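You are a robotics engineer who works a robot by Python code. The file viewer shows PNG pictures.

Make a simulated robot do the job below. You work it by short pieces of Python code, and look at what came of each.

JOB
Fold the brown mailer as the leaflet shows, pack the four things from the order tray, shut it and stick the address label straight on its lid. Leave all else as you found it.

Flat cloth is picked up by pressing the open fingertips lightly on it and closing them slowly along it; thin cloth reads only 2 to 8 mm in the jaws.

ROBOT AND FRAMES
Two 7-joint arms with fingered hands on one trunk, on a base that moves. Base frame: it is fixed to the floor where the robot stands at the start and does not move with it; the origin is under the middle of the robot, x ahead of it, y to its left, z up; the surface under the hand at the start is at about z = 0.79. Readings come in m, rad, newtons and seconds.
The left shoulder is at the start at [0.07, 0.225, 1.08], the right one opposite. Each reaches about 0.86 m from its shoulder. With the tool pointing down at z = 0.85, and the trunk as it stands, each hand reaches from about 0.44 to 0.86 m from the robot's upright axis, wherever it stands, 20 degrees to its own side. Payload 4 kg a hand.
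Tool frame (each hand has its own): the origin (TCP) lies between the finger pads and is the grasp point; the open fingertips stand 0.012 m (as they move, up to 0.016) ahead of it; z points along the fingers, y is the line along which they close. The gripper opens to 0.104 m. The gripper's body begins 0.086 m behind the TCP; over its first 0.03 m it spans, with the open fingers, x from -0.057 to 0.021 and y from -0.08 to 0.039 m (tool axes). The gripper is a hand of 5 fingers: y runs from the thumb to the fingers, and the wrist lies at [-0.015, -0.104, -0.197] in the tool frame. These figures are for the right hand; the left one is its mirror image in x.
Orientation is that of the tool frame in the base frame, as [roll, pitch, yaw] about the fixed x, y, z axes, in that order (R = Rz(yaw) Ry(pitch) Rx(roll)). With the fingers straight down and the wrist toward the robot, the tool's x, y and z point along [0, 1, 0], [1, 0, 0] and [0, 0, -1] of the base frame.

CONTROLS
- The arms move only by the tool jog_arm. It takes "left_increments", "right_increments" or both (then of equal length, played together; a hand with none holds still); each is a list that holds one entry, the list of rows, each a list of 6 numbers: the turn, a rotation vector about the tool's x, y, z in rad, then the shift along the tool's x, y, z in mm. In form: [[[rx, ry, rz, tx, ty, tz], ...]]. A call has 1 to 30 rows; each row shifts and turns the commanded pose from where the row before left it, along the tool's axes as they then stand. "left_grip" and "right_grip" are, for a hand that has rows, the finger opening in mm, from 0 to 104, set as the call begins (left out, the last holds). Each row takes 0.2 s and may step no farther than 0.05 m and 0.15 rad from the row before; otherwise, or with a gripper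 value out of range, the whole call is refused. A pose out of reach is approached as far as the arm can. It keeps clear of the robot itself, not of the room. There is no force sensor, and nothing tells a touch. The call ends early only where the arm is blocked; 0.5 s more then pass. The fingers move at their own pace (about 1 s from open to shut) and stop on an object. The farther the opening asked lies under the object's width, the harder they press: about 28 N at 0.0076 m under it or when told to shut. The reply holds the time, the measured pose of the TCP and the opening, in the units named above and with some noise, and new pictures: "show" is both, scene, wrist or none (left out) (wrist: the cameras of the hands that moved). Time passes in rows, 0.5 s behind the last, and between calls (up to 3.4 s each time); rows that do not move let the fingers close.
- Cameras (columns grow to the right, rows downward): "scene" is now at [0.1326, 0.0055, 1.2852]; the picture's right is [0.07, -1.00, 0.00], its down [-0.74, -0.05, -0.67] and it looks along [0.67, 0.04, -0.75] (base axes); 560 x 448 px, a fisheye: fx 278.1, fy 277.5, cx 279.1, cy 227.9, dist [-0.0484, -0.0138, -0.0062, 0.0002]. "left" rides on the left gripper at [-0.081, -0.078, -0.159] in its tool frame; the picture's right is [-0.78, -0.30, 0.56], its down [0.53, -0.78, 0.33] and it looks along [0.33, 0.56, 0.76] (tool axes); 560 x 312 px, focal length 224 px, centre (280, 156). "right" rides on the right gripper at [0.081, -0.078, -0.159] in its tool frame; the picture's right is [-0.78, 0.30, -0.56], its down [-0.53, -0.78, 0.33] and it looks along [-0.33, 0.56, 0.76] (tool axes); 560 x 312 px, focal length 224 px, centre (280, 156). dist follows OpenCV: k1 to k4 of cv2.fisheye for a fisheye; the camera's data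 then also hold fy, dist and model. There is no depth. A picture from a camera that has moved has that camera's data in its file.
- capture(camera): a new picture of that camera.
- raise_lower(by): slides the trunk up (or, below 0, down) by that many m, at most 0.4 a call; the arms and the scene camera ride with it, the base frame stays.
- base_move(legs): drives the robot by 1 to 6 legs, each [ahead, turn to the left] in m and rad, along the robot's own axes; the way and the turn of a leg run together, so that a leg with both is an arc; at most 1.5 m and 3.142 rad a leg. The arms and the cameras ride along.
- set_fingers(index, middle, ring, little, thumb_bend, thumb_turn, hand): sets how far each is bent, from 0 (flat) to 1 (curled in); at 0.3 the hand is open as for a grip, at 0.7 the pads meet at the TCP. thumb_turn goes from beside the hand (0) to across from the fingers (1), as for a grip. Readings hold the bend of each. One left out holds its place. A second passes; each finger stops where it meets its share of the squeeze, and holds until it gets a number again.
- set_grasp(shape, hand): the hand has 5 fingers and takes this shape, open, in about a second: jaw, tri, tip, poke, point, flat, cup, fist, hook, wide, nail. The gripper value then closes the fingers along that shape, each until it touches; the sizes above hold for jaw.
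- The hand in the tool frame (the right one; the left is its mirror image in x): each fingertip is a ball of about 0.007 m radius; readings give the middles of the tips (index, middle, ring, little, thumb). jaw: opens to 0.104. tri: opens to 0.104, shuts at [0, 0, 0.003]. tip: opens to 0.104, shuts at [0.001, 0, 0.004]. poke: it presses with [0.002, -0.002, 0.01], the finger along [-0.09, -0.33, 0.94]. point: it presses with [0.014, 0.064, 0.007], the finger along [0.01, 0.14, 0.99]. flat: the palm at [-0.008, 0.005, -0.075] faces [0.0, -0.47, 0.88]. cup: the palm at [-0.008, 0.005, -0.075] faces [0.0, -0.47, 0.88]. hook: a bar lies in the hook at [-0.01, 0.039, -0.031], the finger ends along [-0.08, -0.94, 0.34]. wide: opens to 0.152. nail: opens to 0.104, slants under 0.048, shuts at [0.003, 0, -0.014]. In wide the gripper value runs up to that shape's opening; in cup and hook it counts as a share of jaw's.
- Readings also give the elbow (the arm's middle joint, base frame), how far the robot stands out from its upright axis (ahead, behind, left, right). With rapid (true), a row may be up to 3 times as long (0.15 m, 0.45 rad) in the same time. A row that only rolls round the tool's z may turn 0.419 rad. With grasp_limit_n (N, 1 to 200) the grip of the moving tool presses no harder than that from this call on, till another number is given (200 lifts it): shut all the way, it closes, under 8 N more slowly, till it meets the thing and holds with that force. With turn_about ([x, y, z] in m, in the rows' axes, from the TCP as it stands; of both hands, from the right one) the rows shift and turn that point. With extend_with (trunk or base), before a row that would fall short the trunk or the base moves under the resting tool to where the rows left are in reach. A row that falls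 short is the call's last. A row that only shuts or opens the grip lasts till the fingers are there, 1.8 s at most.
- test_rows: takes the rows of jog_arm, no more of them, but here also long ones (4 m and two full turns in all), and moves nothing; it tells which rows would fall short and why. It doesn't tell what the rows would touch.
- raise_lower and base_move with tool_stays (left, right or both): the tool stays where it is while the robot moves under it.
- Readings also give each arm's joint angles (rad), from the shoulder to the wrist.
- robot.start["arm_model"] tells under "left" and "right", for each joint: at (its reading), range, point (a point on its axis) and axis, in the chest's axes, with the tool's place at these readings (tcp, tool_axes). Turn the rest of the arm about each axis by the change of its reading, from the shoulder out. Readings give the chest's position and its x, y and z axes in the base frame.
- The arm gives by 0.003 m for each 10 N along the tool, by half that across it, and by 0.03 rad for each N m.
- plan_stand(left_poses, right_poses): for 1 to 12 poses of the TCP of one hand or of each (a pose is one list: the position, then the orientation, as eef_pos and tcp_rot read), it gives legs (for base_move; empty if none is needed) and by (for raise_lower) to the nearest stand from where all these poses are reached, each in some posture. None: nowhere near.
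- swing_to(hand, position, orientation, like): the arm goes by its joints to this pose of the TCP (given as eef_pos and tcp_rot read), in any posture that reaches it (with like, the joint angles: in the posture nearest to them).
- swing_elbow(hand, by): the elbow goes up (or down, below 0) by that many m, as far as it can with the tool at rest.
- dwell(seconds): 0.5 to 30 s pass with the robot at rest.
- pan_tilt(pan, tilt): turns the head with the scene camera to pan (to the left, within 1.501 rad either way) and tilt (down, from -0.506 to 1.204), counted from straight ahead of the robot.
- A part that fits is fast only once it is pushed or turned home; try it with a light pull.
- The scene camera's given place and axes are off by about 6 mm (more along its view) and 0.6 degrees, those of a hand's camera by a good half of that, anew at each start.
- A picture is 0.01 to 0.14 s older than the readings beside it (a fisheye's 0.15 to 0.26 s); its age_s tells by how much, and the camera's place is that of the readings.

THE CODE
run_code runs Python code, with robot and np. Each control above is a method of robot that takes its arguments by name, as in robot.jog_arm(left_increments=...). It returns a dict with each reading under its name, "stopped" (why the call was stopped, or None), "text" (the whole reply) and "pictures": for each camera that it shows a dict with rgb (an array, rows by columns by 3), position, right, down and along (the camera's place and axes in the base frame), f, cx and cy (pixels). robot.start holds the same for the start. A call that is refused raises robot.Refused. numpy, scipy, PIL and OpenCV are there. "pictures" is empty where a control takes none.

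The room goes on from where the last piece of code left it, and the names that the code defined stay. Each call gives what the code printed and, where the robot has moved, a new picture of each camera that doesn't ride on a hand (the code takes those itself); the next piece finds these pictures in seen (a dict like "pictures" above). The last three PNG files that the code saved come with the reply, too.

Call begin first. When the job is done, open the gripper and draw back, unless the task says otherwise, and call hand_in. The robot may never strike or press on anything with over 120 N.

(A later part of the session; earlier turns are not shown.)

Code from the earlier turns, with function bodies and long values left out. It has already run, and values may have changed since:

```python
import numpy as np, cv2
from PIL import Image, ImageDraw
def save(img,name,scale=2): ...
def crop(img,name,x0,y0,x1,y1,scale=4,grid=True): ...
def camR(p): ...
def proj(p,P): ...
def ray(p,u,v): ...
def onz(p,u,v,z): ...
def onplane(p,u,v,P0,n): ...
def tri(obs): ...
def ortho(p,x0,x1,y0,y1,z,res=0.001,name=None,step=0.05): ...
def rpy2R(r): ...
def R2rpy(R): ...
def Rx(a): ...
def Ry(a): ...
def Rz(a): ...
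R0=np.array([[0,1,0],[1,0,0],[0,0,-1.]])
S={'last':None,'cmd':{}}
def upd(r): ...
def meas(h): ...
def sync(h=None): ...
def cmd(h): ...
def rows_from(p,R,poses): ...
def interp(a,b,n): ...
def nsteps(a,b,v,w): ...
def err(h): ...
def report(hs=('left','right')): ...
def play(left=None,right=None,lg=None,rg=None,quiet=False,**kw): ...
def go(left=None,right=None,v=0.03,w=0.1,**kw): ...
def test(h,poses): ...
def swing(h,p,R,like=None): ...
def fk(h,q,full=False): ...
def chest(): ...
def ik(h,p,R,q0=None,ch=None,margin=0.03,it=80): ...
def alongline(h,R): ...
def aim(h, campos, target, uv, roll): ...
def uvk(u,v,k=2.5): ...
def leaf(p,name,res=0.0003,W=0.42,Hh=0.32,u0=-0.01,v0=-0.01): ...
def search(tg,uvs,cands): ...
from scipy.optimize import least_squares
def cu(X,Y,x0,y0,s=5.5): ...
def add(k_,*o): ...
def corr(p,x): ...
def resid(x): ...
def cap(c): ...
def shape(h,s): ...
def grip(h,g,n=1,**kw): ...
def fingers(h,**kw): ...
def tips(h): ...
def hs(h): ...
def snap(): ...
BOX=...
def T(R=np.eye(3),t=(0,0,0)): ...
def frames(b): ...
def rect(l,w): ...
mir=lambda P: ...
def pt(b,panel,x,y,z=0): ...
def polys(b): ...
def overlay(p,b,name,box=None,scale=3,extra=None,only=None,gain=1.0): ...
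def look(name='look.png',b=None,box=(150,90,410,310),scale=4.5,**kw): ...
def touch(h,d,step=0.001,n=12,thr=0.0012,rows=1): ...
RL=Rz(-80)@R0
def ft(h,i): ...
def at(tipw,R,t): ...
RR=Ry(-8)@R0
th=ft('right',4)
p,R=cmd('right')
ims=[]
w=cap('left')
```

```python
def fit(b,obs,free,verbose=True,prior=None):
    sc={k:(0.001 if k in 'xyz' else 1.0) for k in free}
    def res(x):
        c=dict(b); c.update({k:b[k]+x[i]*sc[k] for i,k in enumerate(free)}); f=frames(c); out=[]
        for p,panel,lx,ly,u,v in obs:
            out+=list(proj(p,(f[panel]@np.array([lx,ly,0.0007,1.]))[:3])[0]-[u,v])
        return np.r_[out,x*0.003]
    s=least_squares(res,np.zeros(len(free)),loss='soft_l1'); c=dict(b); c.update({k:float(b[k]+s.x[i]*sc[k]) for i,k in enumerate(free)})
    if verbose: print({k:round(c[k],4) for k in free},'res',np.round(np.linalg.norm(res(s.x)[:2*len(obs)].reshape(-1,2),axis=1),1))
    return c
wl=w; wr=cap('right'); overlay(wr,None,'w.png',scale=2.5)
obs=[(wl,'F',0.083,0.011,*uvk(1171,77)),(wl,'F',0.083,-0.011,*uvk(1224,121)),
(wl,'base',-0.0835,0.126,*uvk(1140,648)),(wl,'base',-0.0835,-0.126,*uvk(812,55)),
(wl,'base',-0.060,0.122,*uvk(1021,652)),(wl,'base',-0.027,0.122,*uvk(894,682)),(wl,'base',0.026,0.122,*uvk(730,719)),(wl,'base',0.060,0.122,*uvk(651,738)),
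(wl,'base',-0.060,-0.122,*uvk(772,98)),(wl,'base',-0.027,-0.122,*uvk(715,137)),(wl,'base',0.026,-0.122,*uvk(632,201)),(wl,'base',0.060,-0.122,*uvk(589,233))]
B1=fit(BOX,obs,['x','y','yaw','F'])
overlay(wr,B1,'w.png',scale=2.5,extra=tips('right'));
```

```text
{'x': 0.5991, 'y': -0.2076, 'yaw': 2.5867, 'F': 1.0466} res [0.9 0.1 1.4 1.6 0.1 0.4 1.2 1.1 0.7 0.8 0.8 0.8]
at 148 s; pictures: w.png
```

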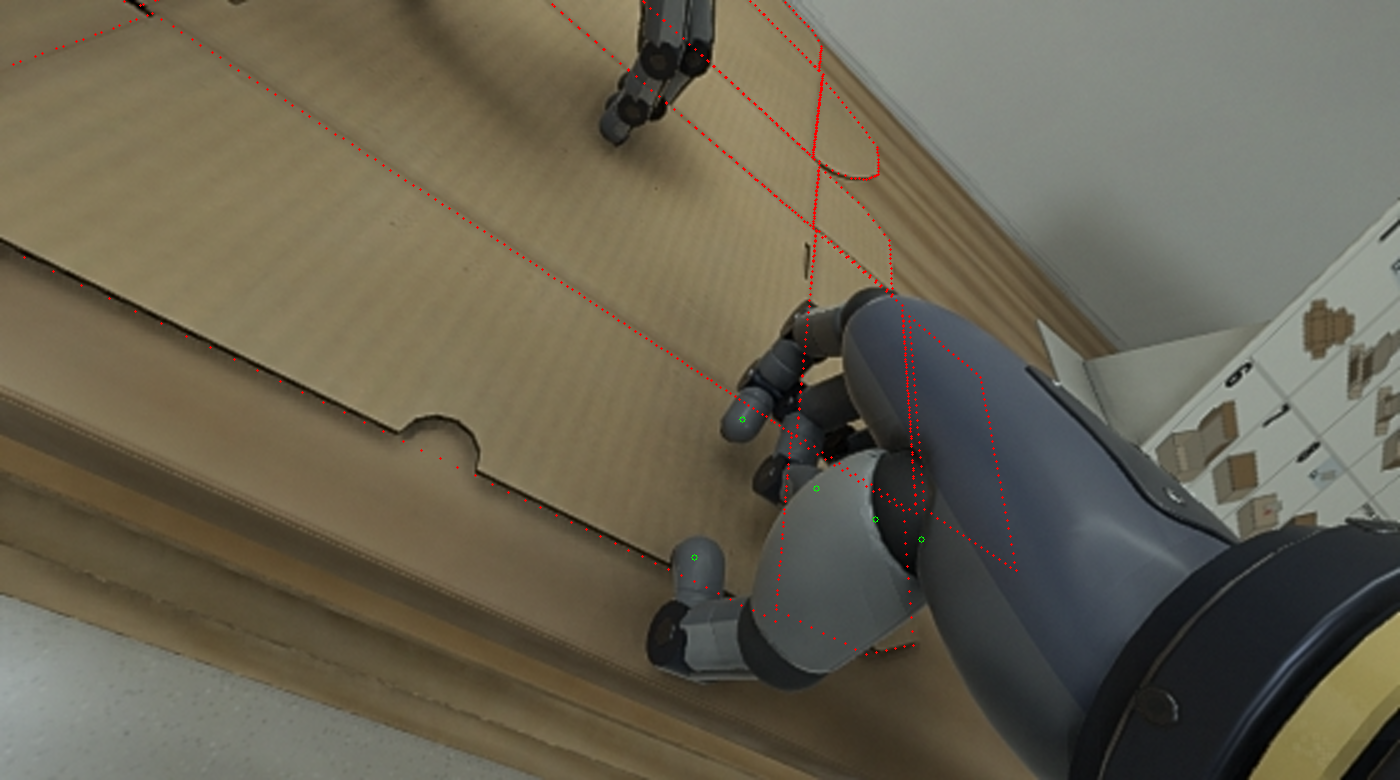

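```python
BOX=dict(B1); BOX['F']=1.5
go(right=(cmd('right')[0]+[0,-0.05,0.1],None),left=(cmd('left')[0]+[-0.03,0.05,0.1],None),v=0.025)
go(left=([0.52,-0.05,0.98],R0),right=([0.48,-0.45,1.0],R0),v=0.03)
shape('left','nail'); grip('left',36); hs('left')
def body(h):
    m=1 if h=='right' else -1
    P=[(-0.015,-0.104,-0.197,0.047),(-0.015,-0.071,-0.153,0.04),(-0.015,-0.053,-0.13,0.037),(0.085,-0.085,-0.168,0.025),(0.05,-0.08,-0.165,0.012),(0.025,-0.078,-0.16,0.012)]
    for x in (0.003,-0.017,-0.038):
        for y,z in ((-0.035,-0.113),(-0.015,-0.098),(0.003,-0.083)): P.append((x,y,z,0.018))
    P=np.array(P); P[:,0]*=m; return P
def rough(h,p,R):
    P=body(h); t=np.array(S['last'][h+'_fingertips']); L=[P]
    for i in range(5):
        root=np.array([t[i][0],0.012,-0.072]) if i<4 else np.array([0,-0.035,-0.10])
        L.append([list(root+(t[i]-root)*s)+[0.009+0.05*s*(1-s)] for s in np.linspace(0.2,1,5)])
    P=np.vstack(L); return np.c_[p+P[:,:3]@R.T,P[:,3]]
def gap(a,b): return (np.linalg.norm(a[:,None,:3]-b[None,:,:3],axis=2)-a[:,None,3]-b[None,:,3]).min()
tg=meas('left')[0]+[0,0,0.025]; res_=[]
for D in (0.11,0.16):
  for uv in [(110,120),(150,110)]:
    for roll in range(-180,180,20):
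        p,R=aim('right',tg+[0,-D,-0.01],tg,uv,roll)
        a_=rough('right',p,R); g=gap(a_,rough('left',*meas('left')))
        if g>0.03 and (a_[:,2]-a_[:,3]).min()>0.83:
            q,e,pts=ik('right',p,R)
            if e<1e-3: print(D,uv,roll,p,round(g,3),q,pts[3]); res_.append((p,R,q))
```

```text
left p [ 0.5799 -0.0998  0.9022] err mm [-0.1  0.2  1.7] deg [ 0.   0.1 -0.2] w 0.08 q [ 1.04  0.6  -1.03  1.41  1.55 -1.22 -0.78]
right p [ 0.463  -0.3404  0.8993] err mm [-1.5  1.2 -1. ] deg [ 0.3  0.1 -0. ] w 0.0364 q [ 1.18  0.81 -1.62  2.29  0.36 -1.46  1.57]
left p [ 0.5186 -0.0514  0.9829] err mm [-1.4 -1.4  2.9] deg [-0.1 -0.  -0. ] w 0.08 q [ 1.    0.78 -0.98  2.13  0.71 -1.63  1.08]
right p [ 0.4785 -0.4495  0.9996] err mm [-1.5  0.5 -0.4] deg [ 0.1 -0.3  0.1] w 0.0364 q [ 1.42  1.15 -1.43  2.27  0.94 -1.33  1.16]
nail 0.0332 [0.71, 0.94, 0.96, 0.97, 0.48, 1.0] 
   [[-0.0019, 0.0211, -0.0153], [0.0093, -0.0038, -0.0482], [0.025, -0.0064, -0.0558], [0.0369, -0.0077, -0.0628], [-0.0019, -0.0242, -0.016]]
0.11 (110, 120) -100 [ 0.6155 -0.0211  1.0909] 0.04 [ 0.8534 -0.1017 -0.6421  0.9467 -0.686   0.9267  0.797 ] [ 0.3254 -0.3942  1.0016]
0.11 (110, 120) -80 [ 0.637  -0.0176  1.0528] 0.048 [ 0.9266 -0.0708 -0.8418  0.8085 -0.3936  0.8312  0.9394] [ 0.3387 -0.4015  1.0181]
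0.11 (110, 120) -60 [ 0.6442 -0.0137  1.0097] 0.053 [ 0.986  -0.0504 -1.0888  0.7157 -0.0762  0.7504  1.0963] [ 0.3475 -0.4055  1.0308]
0.11 (110, 120) -40 [ 0.6361 -0.0098  0.9668] 0.056 [ 1.0361 -0.0258 -1.373   0.7013  0.2601  0.6677  1.2667] [ 0.3536 -0.4118  1.04  ]
0.11 (110, 120) -20 [ 0.6137 -0.0064  0.9292] 0.059 [ 1.0979  0.0065 -1.6703  0.7724  0.616   0.5889  1.4252] [ 0.3611 -0.4223  1.0524]
0.11 (110, 120) 0 [ 0.5798 -0.0039  0.9015] 0.063 [ 1.1945  0.0226 -1.9709  0.8986  0.9934  0.5513  1.5648] [ 0.3724 -0.4292  1.0758]
0.11 (110, 120) 20 [ 0.5385 -0.0026  0.887 ] 0.069 [ 1.2743  0.033  -2.1439  1.0523  1.185   0.517   1.7815] [ 0.3808 -0.4343  1.0976]
0.11 (110, 120) 40 [ 0.4946 -0.0026  0.8875] 0.068 [ 0.7345  0.1328 -1.1793  1.2114  1.9575 -0.4594  0.4964] [ 0.2942 -0.4646  0.965 ]
0.11 (110, 120) 60 [ 0.4536 -0.004   0.9029] 0.06 [ 0.7374  0.1932 -1.227   1.3619  1.8461 -0.5202  0.9886] [ 0.2926 -0.4841  0.9666]
0.11 (110, 120) 80 [ 0.4203 -0.0066  0.9314] 0.056 [ 0.7346  0.232  -1.2224  1.4895  1.819  -0.6181  1.3927] [ 0.2906 -0.4968  0.9675]
0.11 (110, 120) 100 [ 0.3988 -0.0101  0.9694] 0.05 [ 0.7608  0.2606 -1.221   1.5854  1.9043 -0.6931  1.7235] [ 0.2954 -0.5062  0.9748]
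0.11 (110, 120) 120 [ 0.3916 -0.014   1.0125] 0.042 [ 0.8072  0.277  -1.2143  1.6402  2.0619 -0.7432  2.0038] [ 0.305  -0.5116  0.9865]
0.11 (150, 110) -80 [ 0.6266 -0.0071  1.0454] 0.039 [ 1.0228 -0.0178 -1.0601  0.8306 -0.2671  0.799   0.8634] [ 0.3546 -0.4166  1.0411]
0.11 (150, 110) -60 [ 0.6315 -0.0036  1.0063] 0.044 [ 1.0967 -0.0362 -1.3242  0.6948  0.0802  0.7935  1.0192] [ 0.3633 -0.4087  1.0586]
0.11 (150, 110) -40 [ 0.6227 -0.0001  0.968 ] 0.047 [ 1.1481 -0.0591 -1.6192  0.6278  0.4216  0.7893  1.212 ] [ 0.3673 -0.4006  1.069 ]
0.11 (150, 110) -20 [0.6013 0.0029 0.9349] 0.05 [ 1.196  -0.0685 -1.9159  0.6596  0.7539  0.7727  1.4115] [ 0.3711 -0.3988  1.0781]
0.11 (150, 110) 0 [0.5698 0.0051 0.9112] 0.054 [ 1.2551 -0.0691 -2.1592  0.7753  1.036   0.7556  1.6056] [ 0.3767 -0.4008  1.0921]
0.11 (150, 110) 20 [0.532  0.0061 0.8996] 0.061 [ 1.2757 -0.0307 -2.1993  0.9337  1.0798  0.6871  1.8514] [ 0.3799 -0.4139  1.0975]
0.11 (150, 110) 40 [0.4926 0.006  0.9016] 0.06 [ 0.6813  0.0493 -1.0386  1.1048  2.0832 -0.6089  0.1734] [ 0.284  -0.4382  0.9542]
0.11 (150, 110) 60 [0.4562 0.0046 0.9169] 0.052 [ 0.6692  0.1219 -1.1096  1.2721  2.0056 -0.5952  0.6506] [ 0.2793 -0.4615  0.9514]
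0.11 (150, 110) 80 [0.4272 0.0021 0.9436] 0.047 [ 0.6725  0.1782 -1.1492  1.4213  1.9574 -0.6097  1.1023] [ 0.2783 -0.4796  0.953 ]
0.11 (150, 110) 100 [ 0.4092 -0.001   0.9786] 0.042 [ 0.6999  0.2206 -1.1743  1.5419  1.9769 -0.6282  1.506 ] [ 0.2833 -0.4934  0.9601]
0.11 (150, 110) 120 [ 0.4043 -0.0046  1.0177] 0.033 [ 0.7498  0.2486 -1.1872  1.6238  2.065  -0.6391  1.8576] [ 0.2938 -0.5025  0.9722]
0.16 (110, 120) -120 [ 0.5832 -0.0703  1.1148] 0.04 [ 0.7664  0.001  -0.5512  1.2016 -0.8422  1.0307  0.6917] [ 0.3092 -0.4293  0.9786]
0.16 (110, 120) -100 [ 0.6162 -0.0685  1.0861] 0.052 [ 0.8537  0.0533 -0.7261  1.0582 -0.5775  0.9056  0.8283] [ 0.3266 -0.4439  0.9987]
0.16 (110, 120) -80 [ 0.6374 -0.0661  1.0477] 0.064 [ 0.935   0.0913 -0.9499  0.9394 -0.2695  0.8062  0.9536] [ 0.3403 -0.4537  1.0179]
0.16 (110, 120) -60 [ 0.6442 -0.0634  1.0045] 0.07 [ 1.0071  0.1166 -1.2103  0.8672  0.061   0.7264  1.087 ] [ 0.3504 -0.4597  1.0342]
0.16 (110, 120) -40 [ 0.6357 -0.0607  0.9615] 0.074 [ 1.0762  0.1374 -1.4946  0.8612  0.4034  0.657   1.2288] [ 0.3585 -0.4654  1.0494]
0.16 (110, 120) -20 [ 0.613  -0.0584  0.9241] 0.077 [ 1.1603  0.1525 -1.7925  0.924   0.7602  0.6066  1.365 ] [ 0.3676 -0.4709  1.0691]
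0.16 (110, 120) 0 [ 0.5789 -0.0566  0.8966] 0.08 [ 1.2649  0.1466 -2.076   1.0368  1.0888  0.5925  1.5171] [ 0.3784 -0.4711  1.0962]
0.16 (110, 120) 20 [ 0.5374 -0.0557  0.8824] 0.085 [ 0.6898  0.1828 -1.0237  1.1761  2.0245 -0.5143  0.0343] [ 0.284  -0.4824  0.9584]
0.16 (110, 120) 40 [ 0.4936 -0.0558  0.8833] 0.084 [ 0.7304  0.2776 -1.1844  1.325   1.9793 -0.4859  0.5175] [ 0.2879 -0.5118  0.9693]
0.16 (110, 120) 60 [ 0.4526 -0.0568  0.8991] 0.078 [ 0.7369  0.3373 -1.2291  1.467   1.8911 -0.5477  0.9832] [ 0.2854 -0.5306  0.9738]
0.16 (110, 120) 80 [ 0.4196 -0.0586  0.9278] 0.074 [ 0.7414  0.3784 -1.2292  1.5894  1.8831 -0.6397  1.3751] [ 0.2836 -0.5436  0.9777]
0.16 (110, 120) 100 [ 0.3984 -0.061   0.9662] 0.068 [ 0.7721  0.4081 -1.229   1.6807  1.9763 -0.7135  1.7014] [ 0.2881 -0.5529  0.9868]
0.16 (110, 120) 120 [ 0.3916 -0.0637  1.0094] 0.06 [ 0.8195  0.4235 -1.2208  1.7314  2.1341 -0.7674  1.9833] [ 0.2969 -0.5578  0.9989]
0.16 (110, 120) 140 [ 0.4001 -0.0664  1.0524] 0.041 [ 0.8735  0.4236 -1.2037  1.7353  2.327  -0.8064  2.234 ] [ 0.3078 -0.558   1.0119]
0.16 (150, 110) -100 [ 0.6094 -0.058   1.075 ] 0.035 [ 0.9443  0.1317 -0.9256  1.1039 -0.4897  0.8203  0.7512] [ 0.3414 -0.4673  1.0212]
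0.16 (150, 110) -80 [ 0.627  -0.0557  1.0398] 0.047 [ 1.0486  0.1403 -1.1711  0.9585 -0.1376  0.7846  0.8595] [ 0.357  -0.4678  1.047 ]
0.16 (150, 110) -60 [ 0.6314 -0.0533  1.0006] 0.053 [ 1.1333  0.1245 -1.4475  0.8494  0.2154  0.7792  0.9966] [ 0.3676 -0.4613  1.067 ]
0.16 (150, 110) -40 [ 0.6222 -0.0509  0.9622] 0.058 [ 1.2018  0.0989 -1.7433  0.803   0.5589  0.7835  1.1646] [ 0.3746 -0.4531  1.0821]
0.16 (150, 110) -20 [ 0.6004 -0.0488  0.9294] 0.06 [ 1.2652  0.0737 -2.0282  0.8347  0.8749  0.7887  1.3498] [ 0.3803 -0.4466  1.0967]
0.16 (150, 110) 0 [ 0.5686 -0.0474  0.9059] 0.063 [ 1.3095  0.0663 -2.2049  0.9332  1.0609  0.7711  1.5673] [ 0.3839 -0.446   1.1077]
0.16 (150, 110) 20 [ 0.5307 -0.0467  0.8948] 0.068 [ 0.6918  0.1166 -0.9558  1.0729  2.155  -0.6691 -0.2273] [ 0.2869 -0.4614  0.958 ]
0.16 (150, 110) 40 [ 0.4913 -0.0468  0.8972] 0.073 [ 0.6784  0.201  -1.0634  1.2301  2.1148 -0.6206  0.2158] [ 0.2801 -0.4879  0.9561]
0.16 (150, 110) 60 [ 0.4551 -0.0478  0.9129] 0.067 [ 0.6732  0.2722 -1.1287  1.3865  2.0536 -0.6097  0.6701] [ 0.2751 -0.5104  0.9575]
0.16 (150, 110) 80 [ 0.4264 -0.0495  0.9401] 0.063 [ 0.6812  0.3284 -1.164   1.5283  2.0198 -0.6248  1.1044] [ 0.2736 -0.5281  0.9622]
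0.16 (150, 110) 100 [ 0.4088 -0.0517  0.9754] 0.057 [ 0.7124  0.3709 -1.1866  1.643   2.0502 -0.6436  1.4961] [ 0.278  -0.5414  0.9716]
0.16 (150, 110) 120 [ 0.4044 -0.0542  1.0145] 0.049 [ 0.7631  0.3976 -1.1954  1.7199  2.1415 -0.6585  1.8431] [ 0.2874 -0.5498  0.9845]
0.16 (150, 110) 140 [ 0.4136 -0.0566  1.0529] 0.031 [ 0.8253  0.4078 -1.1908  1.7498  2.2794 -0.6698  2.1486] [ 0.2998 -0.5531  0.9994]
at 156 s; pictures: scene
```

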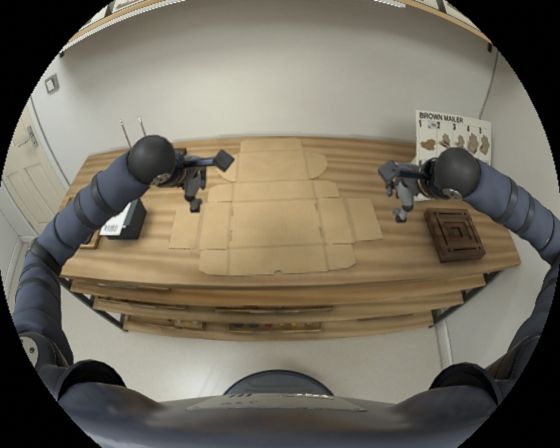

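```python
p,R=aim('right',tg+[0,-0.13,-0.012],tg+[0,0,0.01],(125,120),0)
way=[(p+[-0.03,-0.2,0.05],R),(p,R)]
print(test('right',way))
go(right=way[0],v=0.03); go(right=way[1],v=0.025)
def sideview(w,x=0.0,y0=-0.12,y1=0.12,z0=-0.16,z1=0.03,res=0.0004):
    p_,R_=meas('left'); ys=np.arange(y0,y1,res); zs=np.arange(z0,z1,res); Z,Y=np.meshgrid(zs,ys,indexing='ij')
    P=p_+np.stack([np.full(Y.size,x),Y.ravel(),Z.ravel()],1)@R_.T; uv=proj(w,P).astype(np.float32)
    im=cv2.remap(w['rgb'],uv[:,0].reshape(Y.shape),uv[:,1].reshape(Y.shape),cv2.INTER_CUBIC); im=np.clip(255*(im/255.)**0.7,0,255).astype(np.uint8)
    I=Image.fromarray(im); d=ImageDraw.Draw(I); st=0.02 if res>0.0002 else 0.01
    for y in np.arange(np.ceil(y0/st)*st,y1,st):
        d.text(((y-y0)/res-8,0),'%d'%round(y*1000),fill=(255,0,0))
        for z in np.arange(np.ceil(z0/st)*st,z1,st): d.ellipse([(y-y0)/res-1,(z-z0)/res-1,(y-y0)/res+1,(z-z0)/res+1],fill=(255,0,0))
    for z in np.arange(np.ceil(z0/st)*st,z1,st): d.text((0,(z-z0)/res-5),'%d'%round(z*1000),fill=(255,0,0))
    for t in S['last']['left_fingertips']: d.ellipse([(t[1]-y0)/res-2,(t[2]-z0)/res-2,(t[1]-y0)/res+2,(t[2]-z0)/res+2],fill=(0,255,0))
    return np.array(I)
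ims=[];z_=[]
for g in (20,36,48,70):
    grip('left',g); w=cap('right'); ims.append(sideview(w)); z_.append(sideview(w,0,-0.055,0.055,-0.05,0.015,0.00016)); hs('left')
Image.fromarray(np.vstack([np.hstack(ims[:2]),np.hstack(ims[2:])])).save('h.png')
Image.fromarray(np.vstack([np.hstack(z_[:2]),np.hstack(z_[2:])])).save('h2.png')
```

```text
every row is in reach
right fingertips at the last pose, as now bent (base frame): [[0.602, -0.018, 0.932], [0.59, -0.06, 0.919], [0.597, -0.07, 0.905], [0.603, -0.078, 0.896], [0.558, -0.036, 0.913]]
right p [ 0.5466 -0.2133  0.9685] err mm [-2.7  0.2 -0.3] deg [0.3 0.1 0.1] w 0.0364 q [ 0.61  0.52 -0.8   1.43  2.44 -0.69 -0.54]
right p [ 0.5789 -0.0144  0.9193] err mm [-0.4 -0.9  0.5] deg [0.2 0.1 0. ] w 0.0364 q [ 0.73 -0.04 -0.87  0.86  2.39 -0.64 -0.78]
nail 0.0199 [0.72, 0.93, 0.95, 0.96, 0.5, 1.0] 
   [[-0.003, 0.0162, -0.0146], [0.0097, -0.0044, -0.0473], [0.0247, -0.007, -0.0553], [0.0366, -0.0083, -0.0613], [-0.002, -0.017, -0.0157]]
nail 0.0369 [0.68, 0.93, 0.95, 0.96, 0.46, 1.0] 
   [[-0.0018, 0.0245, -0.0134], [0.0097, -0.0044, -0.0473], [0.0247, -0.007, -0.0553], [0.0366, -0.0083, -0.0613], [-0.0023, -0.026, -0.0161]]
nail 0.0474 [0.6, 0.93, 0.95, 0.96, 0.38, 1.0] 
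   [[-0.0005, 0.0307, -0.0141], [0.0097, -0.0044, -0.0473], [0.0247, -0.007, -0.0553], [0.0366, -0.0083, -0.0613], [-0.0009, -0.0321, -0.0144]]
nail 0.0697 [0.43, 0.93, 0.95, 0.96, 0.4, 1.0] 
   [[0.0002, 0.0422, 0.002], [0.0097, -0.0044, -0.0473], [0.0247, -0.007, -0.0553], [0.0366, -0.0083, -0.0613], [0.0002, -0.0419, 0.0018]]
at 166 s; pictures: scene, h.png, h2.png
```

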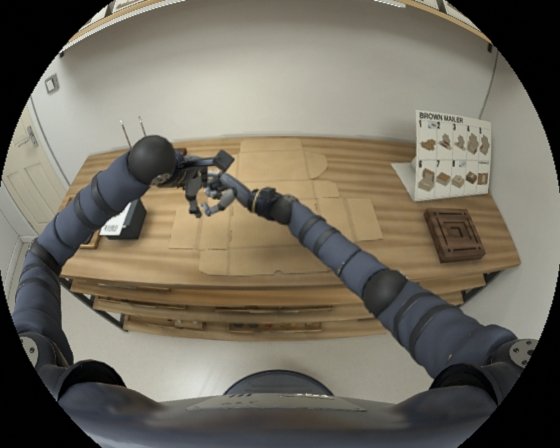

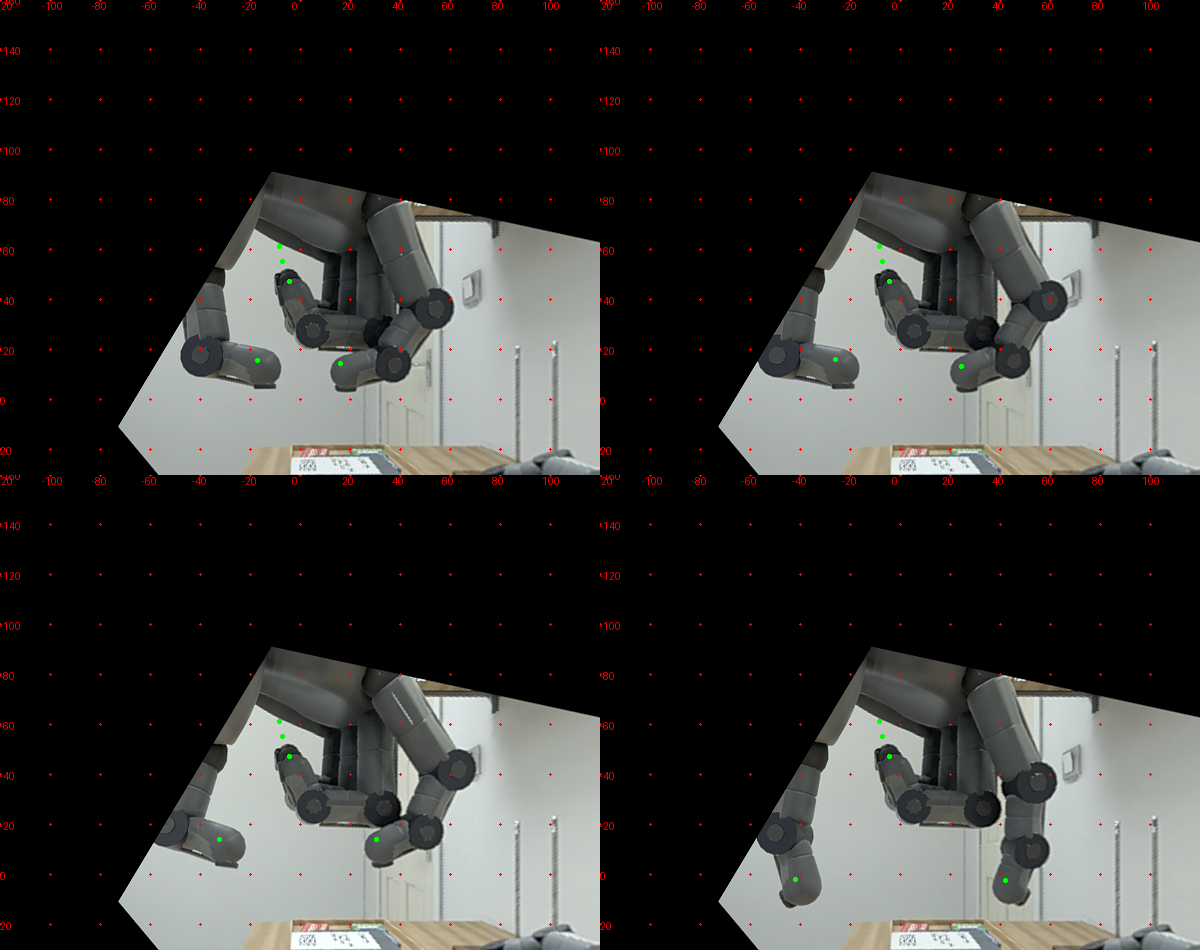

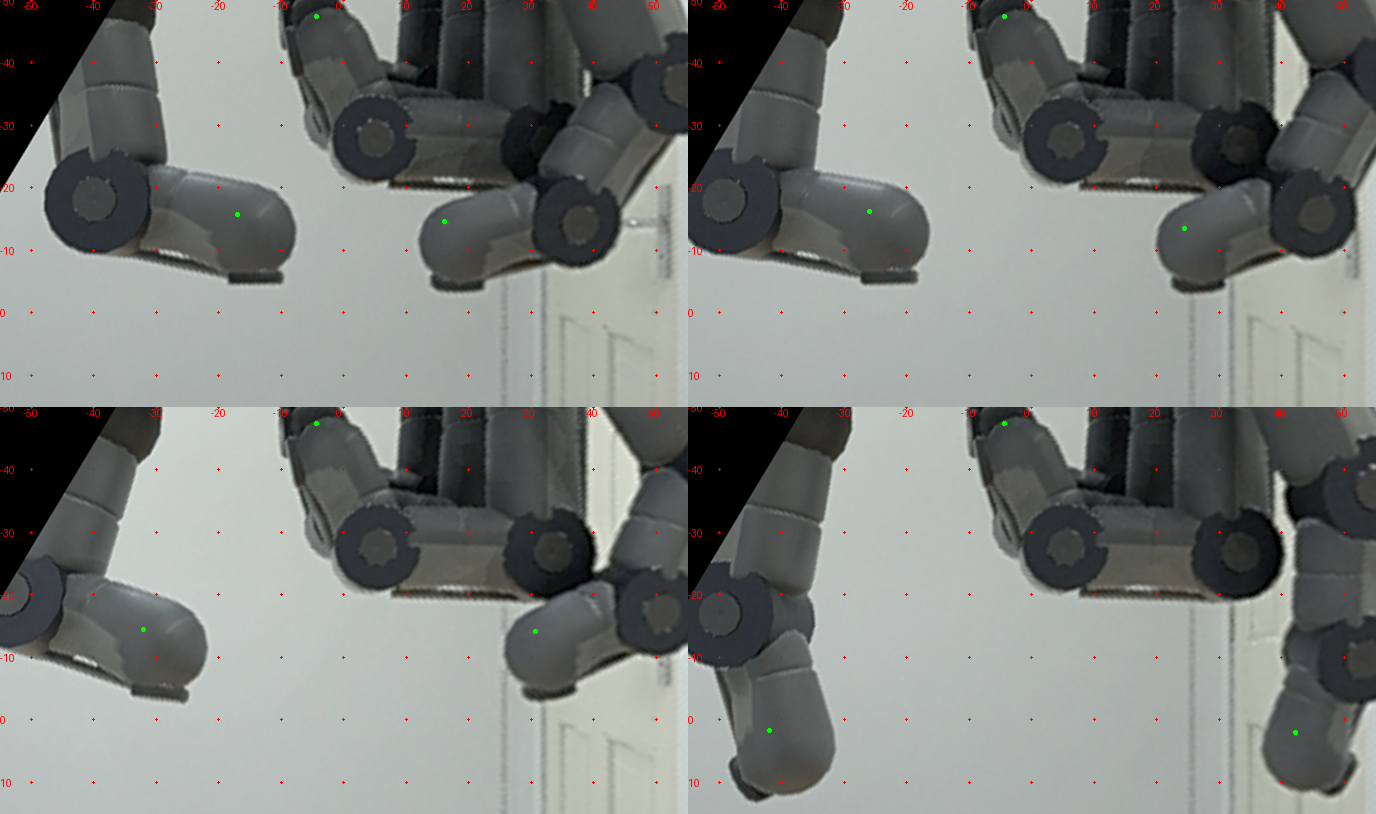

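```python
p,R=aim('right',tg+[0,-0.24,0.03],tg+[-0.01,0,0.05],(150,115),0)
go(right=(p,R),v=0.025)
ims=[]
def sv(): w=cap('right'); ims.append(sideview(w,0,-0.15,0.125,-0.24,0.03,0.0006)); hs('left')
shape('left','jaw'); sv()
grip('left',30); sv()
grip('left',0); sv()
shape('left','flat'); sv()
shape('left','point'); sv()
shape('left','poke'); sv()
Image.fromarray(np.vstack([np.hstack(ims[:3]),np.hstack(ims[3:])])).save('h.png')
```

```text
right p [ 0.5577 -0.1214  0.9502] err mm [-1.8  1.1 -0.1] deg [-0.1 -0.3 -0.1] w 0.0364 q [ 0.76  0.3  -0.94  1.19  2.36 -0.73 -0.55]
jaw 0.0939 [0.32, 0.35, 0.34, 0.42, 0.35, 0.98] 
   [[-0.0059, 0.0582, 0.0026], [0.0108, 0.0527, 0.0045], [0.027, 0.0539, 0.002], [0.0437, 0.0469, -0.0145], [-0.0005, -0.0585, 0.0008]]
jaw 0.0294 [0.59, 0.59, 0.58, 0.59, 0.59, 1.0] 
   [[-0.0063, 0.0223, 0.0043], [0.011, 0.0228, 0.0043], [0.0287, 0.0226, -0.0001], [0.0431, 0.0239, -0.0121], [-0.0001, -0.0232, 0.0027]]
jaw 0.0003 [0.7, 0.71, 0.71, 0.71, 0.7, 1.0] 
   [[-0.0057, 0.0064, 0.0041], [0.011, 0.0044, 0.004], [0.0283, 0.0041, 0.0006], [0.043, 0.0059, -0.0122], [-0.0005, -0.0051, 0.0035]]
flat 0.0959 [0.02, 0.05, 0.06, 0.1, 0.7, 0.31] 
   [[-0.0125, 0.0942, -0.0228], [0.0113, 0.0999, -0.0131], [0.0335, 0.0907, -0.0172], [0.056, 0.0705, -0.0311], [-0.0412, 0.0546, -0.0452]]
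point 0.0 [0.28, 0.97, 0.96, 0.95, 0.96, 0.58] 
   [[-0.0142, 0.0629, 0.0009], [0.0098, -0.0075, -0.0533], [0.0251, -0.0109, -0.0567], [0.0364, -0.0101, -0.0598], [-0.0177, 0.0337, -0.028]]
poke 0.0 [0.66, 0.91, 0.92, 0.93, 1.0, 0.94] 
   [[-0.001, 0.0061, 0.0052], [0.0089, -0.0029, -0.0438], [0.0249, -0.0073, -0.0501], [0.0378, -0.0087, -0.0571], [-0.0114, 0.0002, -0.0387]]
at 175 s; pictures: scene, h.png
```

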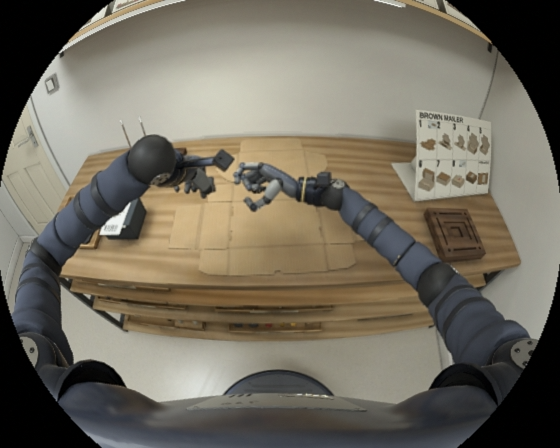

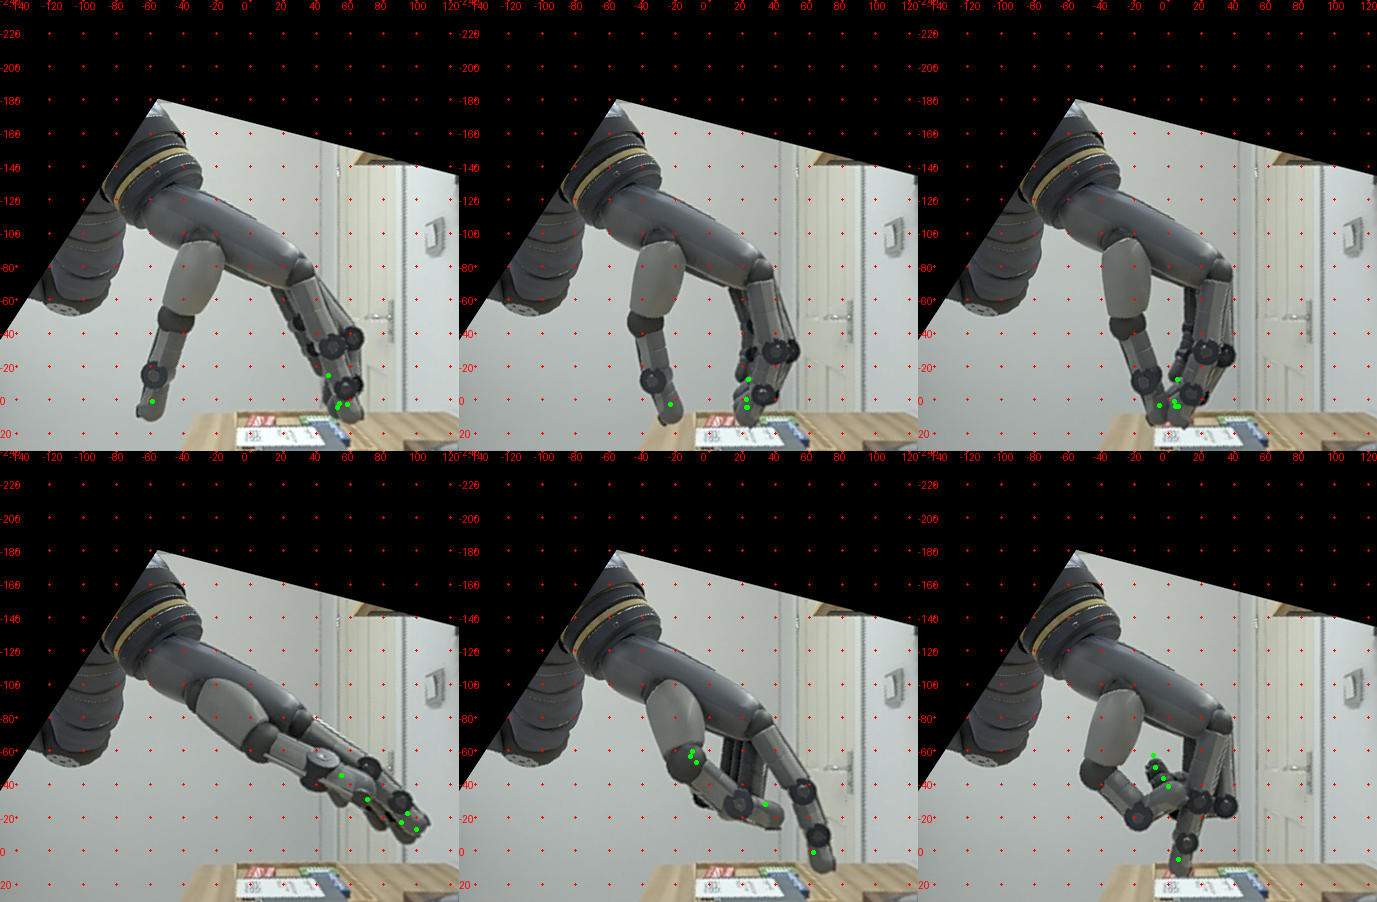

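```python
go(right=(cmd('right')[0]+[-0.03,-0.15,0.03],None),v=0.03)
go(right=([0.55,-0.45,0.95],R0),left=([0.55,0.03,0.95],R0),v=0.03)
shape('left','nail'); play(left=[cmd('left')],right=[cmd('right')],lg=47,rg=47,quiet=True); hs('left'); hs('right')
RP=Ry(18)@R0
eL=pt(BOX,'iL',0.04,-0.075); eR=pt(BOX,'iR',0.04,0.075); print(eL,eR)
tl=ft('left',0); tr=ft('right',0)
pl=np.array([eL[0]+0.018,eL[1],0.806]); pr=np.array([eR[0]+0.018,eR[1],0.806])
print(test('left',[at(pl-[0,0,0.012],RP,tl)])); print(test('right',[at(pr-[0,0,0.012],RP,tr)]))
go(left=at(pl+[0,0,0.04],RP,tl),right=at(pr+[0,0,0.04],RP,tr),v=0.03)
go(left=at(pl,RP,tl),right=at(pr,RP,tr),v=0.01)
touch('left',(0,0,-1),step=0.0015,n=9,thr=0.002)
touch('right',(0,0,-1),step=0.0015,n=9,thr=0.002)
wl=cap('left'); wr=cap('right')
Image.fromarray(np.vstack([overlay(wl,BOX,None,scale=2,extra=tips('left')),overlay(wr,BOX,None,scale=2,extra=tips('right'))])).save('w.png')
```

```text
right p [ 0.5268 -0.2712  0.9791] err mm [-2.7  1.3 -1.2] deg [-0.1 -0.2 -0.1] w 0.0364 q [ 0.66  0.66 -0.81  1.44  2.47 -0.87 -0.51]
left p [0.5481 0.0293 0.9502] err mm [-1.9 -0.7  0.2] deg [-0.1  0.  -0.2] w 0.0 q [ 0.92  0.97 -0.96  2.01  0.77 -1.36  0.92]
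right p [ 0.548  -0.4491  0.9504] err mm [-2.   0.9  0.4] deg [ 0.2  0.  -0.2] w 0.0364 q [ 1.28  1.01 -1.4   2.    0.84 -1.21  1.07]
nail 0.0419 [0.66, 0.94, 0.96, 0.97, 0.41, 1.0] 
   [[-0.0014, 0.0261, -0.0143], [0.0091, -0.0047, -0.0492], [0.0251, -0.0073, -0.0565], [0.0361, -0.0075, -0.063], [-0.0014, -0.0274, -0.0149]]
nail 0.0453 [0.6, 0.93, 0.95, 0.96, 0.39, 1.0] 
   [[0.001, 0.0316, -0.0133], [-0.0093, -0.0035, -0.0468], [-0.0246, -0.0064, -0.0551], [-0.0351, -0.0083, -0.0619], [0.0012, -0.0311, -0.0139]]
[0.6623 0.0535 0.7915] [ 0.6856 -0.4619  0.7915]
every row is in reach
left fingertips at the last pose, as now bent (base frame): [[0.68, 0.051, 0.795], [0.661, 0.062, 0.837], [0.661, 0.078, 0.846], [0.662, 0.089, 0.852], [0.629, 0.052, 0.812]]
every row is in reach
right fingertips at the last pose, as now bent (base frame): [[0.702, -0.461, 0.794], [0.679, -0.471, 0.836], [0.679, -0.487, 0.845], [0.68, -0.498, 0.852], [0.643, -0.461, 0.813]]
left p [0.6499 0.0532 0.8413] err mm [-1.2 -1.7  0.8] deg [ 0.2  0.  -0.3] w 0.0477 q [ 1.03  0.6  -1.03  1.14  0.94 -1.27  0.45]
right p [ 0.6694 -0.4638  0.8403] err mm [-0.1 -0.9 -2.8] deg [-0.2 -0.1  0. ] w 0.0453 q [ 1.25  0.54 -1.43  0.99  1.19 -1.11  0.49]
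left p [0.6485 0.0546 0.8008] err mm [-2.6 -0.3  0.3] deg [ 0.3 -0.  -0.3] w 0.0477 q [ 0.98  0.57 -1.04  1.08  0.92 -1.19  0.43]
right p [ 0.6699 -0.4633  0.8025] err mm [ 0.4 -0.4 -0.6] deg [-0.1 -0.1 -0. ] w 0.0453 q [ 1.19  0.5  -1.42  0.91  1.18 -1.04  0.47]
cmd [0.6511 0.0549 0.799 ] err [-0.7 -1.5  1.8] rot [ 0.2  0.  -0.3] tipz [0.8046 0.8463 0.8552 0.863  0.8237] defl [0. 0. 0. 0. 0.]
cmd [0.6511 0.0549 0.7975] err [-1.1 -1.   1.7] rot [ 0.2 -0.  -0.2] tipz [0.803  0.8447 0.8536 0.8614 0.8221] defl [0. 0. 0. 0. 0.]
cmd [0.6511 0.0549 0.796 ] err [-0.7 -0.2  0.7] rot [ 0.2 -0.  -0.2] tipz [0.8005 0.8422 0.8511 0.8589 0.8196] defl [0. 0. 0. 0. 0.]
cmd [0.6511 0.0549 0.7945] err [ 0.5 -2.5  0.5] rot [ 0.2 -0.  -0.3] tipz [0.7988 0.8405 0.8494 0.8572 0.8179] defl [0. 0. 0. 0. 0.]
cmd [0.6511 0.0549 0.793 ] err [-0.2 -1.   1. ] rot [ 0.2 -0.  -0.3] tipz [0.7978 0.8395 0.8484 0.8562 0.8169] defl [0. 0. 0. 0. 0.]
cmd [0.6511 0.0549 0.7915] err [-0.6 -2.8  1.6] rot [ 0.1 -0.3 -0.2] tipz [0.7977 0.8386 0.8475 0.8553 0.8159] defl [1. 0. 0. 0. 0.]
cmd [0.6511 0.0549 0.79  ] err [-0.3 -3.   2.6] rot [ 0.2 -0.4 -0.3] tipz [0.7982 0.8381 0.8471 0.8549 0.8153] defl [1.9 0.  0.  0.  0. ]
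cmd [ 0.6695 -0.4629  0.8016] err [-0.4  0.2 -1. ] rot [-0.1 -0.1  0.1] tipz [0.8036 0.8462 0.8551 0.8621 0.8234] defl [0. 0. 0. 0. 0.]
cmd [ 0.6695 -0.4629  0.8001] err [-1.4 -0.2 -1. ] rot [-0.1 -0.1 -0. ] tipz [0.802  0.8447 0.8535 0.8606 0.8219] defl [0. 0. 0. 0. 0.]
cmd [ 0.6695 -0.4629  0.7986] err [-2.  -1.5 -0.5] rot [-0.1 -0.1  0.1] tipz [0.801  0.8437 0.8525 0.8596 0.8209] defl [0. 0. 0. 0. 0.]
cmd [ 0.6695 -0.4629  0.7971] err [-1.6  0.9 -0.1] rot [-0.1 -0.1 -0. ] tipz [0.8    0.8426 0.8515 0.8585 0.8198] defl [0. 0. 0. 0. 0.]
cmd [ 0.6695 -0.4629  0.7956] err [-1.4  0.3  0.6] rot [-0.1 -0.1 -0. ] tipz [0.7992 0.8418 0.8507 0.8577 0.819 ] defl [0. 0. 0. 0. 0.]
cmd [ 0.6695 -0.4629  0.7941] err [-0.9  0.9 -0. ] rot [-0.1 -0.1 -0. ] tipz [0.797  0.8397 0.8485 0.8556 0.8169] defl [0. 0. 0. 0. 0.]
cmd [ 0.6695 -0.4629  0.7926] err [-0.2 -0.7  1.9] rot [-0.1 -0.4 -0. ] tipz [0.7993 0.8402 0.849  0.8561 0.8172] defl [2.6 0.  0.  0.  0. ]
at 196 s; pictures: scene, w.png
```

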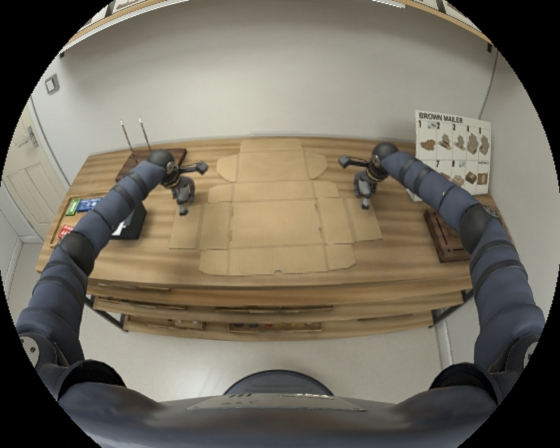

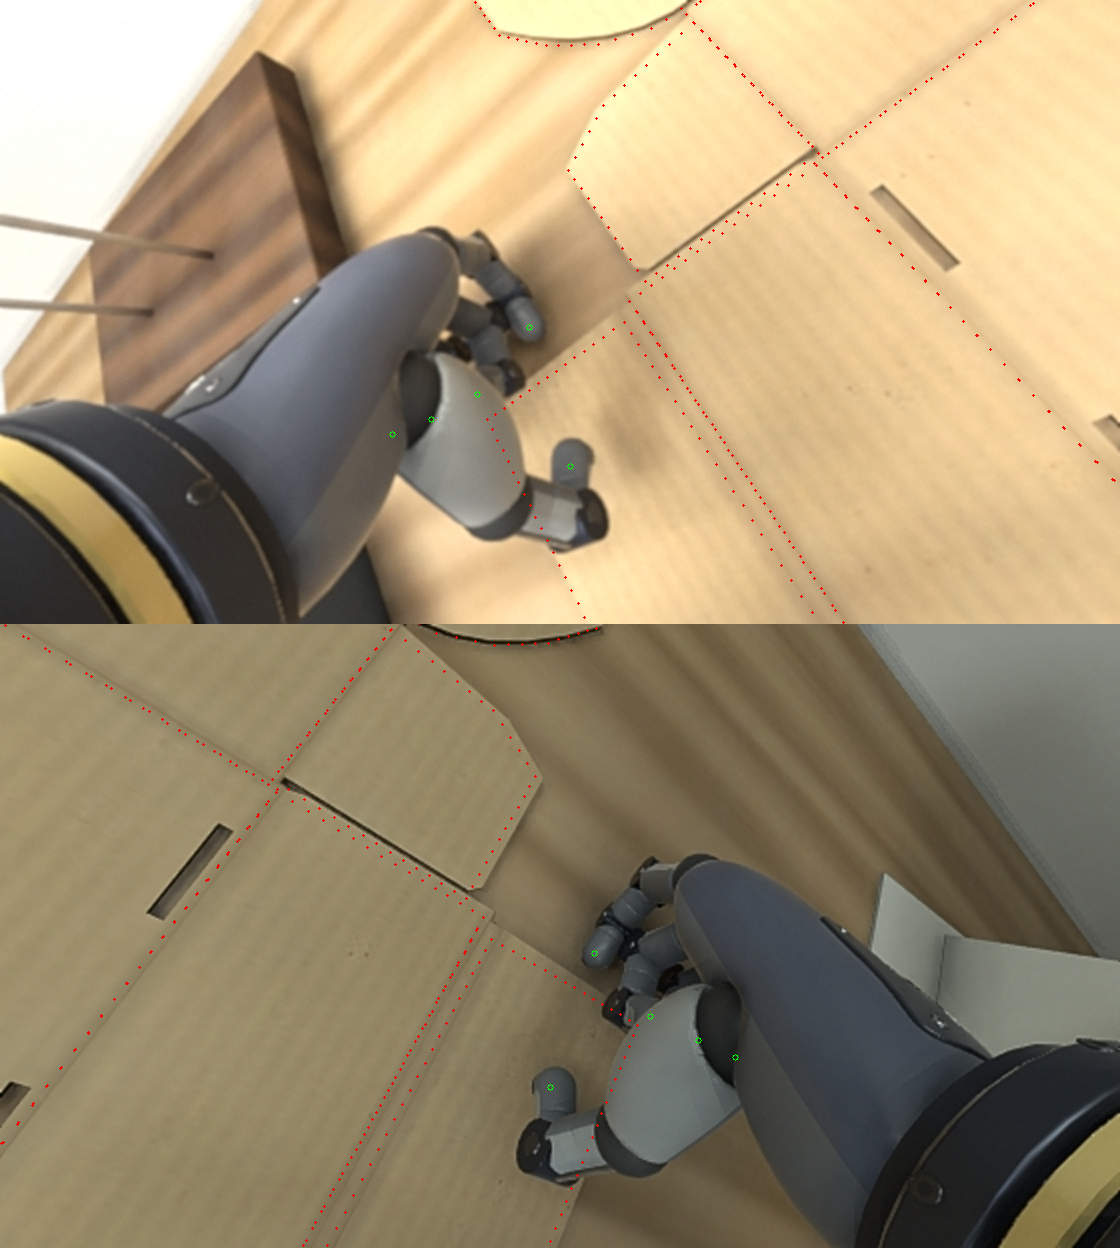

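```python
pl,Rl=cmd('left'); pr,Rr=cmd('right')
go(left=(pl+[-0.035,0,0.0005],Rl),right=(pr+[-0.045,0,0],Rr),v=0.004)
go(left=(pl+[-0.077,0,0.0005],Rl),right=(pr+[-0.100,0,0],Rr),v=0.005)
BOX.update(x=0.524,yaw=0)
wl=cap('left'); wr=cap('right')
Image.fromarray(np.vstack([overlay(wl,BOX,None,scale=2,extra=tips('left')),overlay(wr,BOX,None,scale=2,extra=tips('right'))])).save('w.png')
s=look(b=BOX,box=(150,110,410,330))
```

```text
left p [0.6176 0.0553 0.7935] err mm [1.5 0.4 3. ] deg [ 0.2 -0.5 -0.3] w 0.0476 q [ 0.92  0.66 -1.06  1.26  0.9  -1.19  0.53]
right p [ 0.6238 -0.462   0.7935] err mm [-0.7  0.9  0.9] deg [-0.  -0.5 -0. ] w 0.0452 q [ 1.16  0.64 -1.47  1.19  1.1  -1.03  0.64]
left p [0.5748 0.0523 0.7943] err mm [ 0.7 -2.6  3.8] deg [ 0.1 -0.5 -0.2] w 0.0492 q [ 0.84  0.76 -1.05  1.47  0.87 -1.22  0.64]
right p [ 0.5678 -0.4628  0.7924] err mm [-1.7  0.1 -0.2] deg [-0.2 -0.3  0.1] w 0.0446 q [ 1.11  0.78 -1.48  1.48  1.01 -1.07  0.8 ]
at 201 s; pictures: scene, w.png, look.png
```

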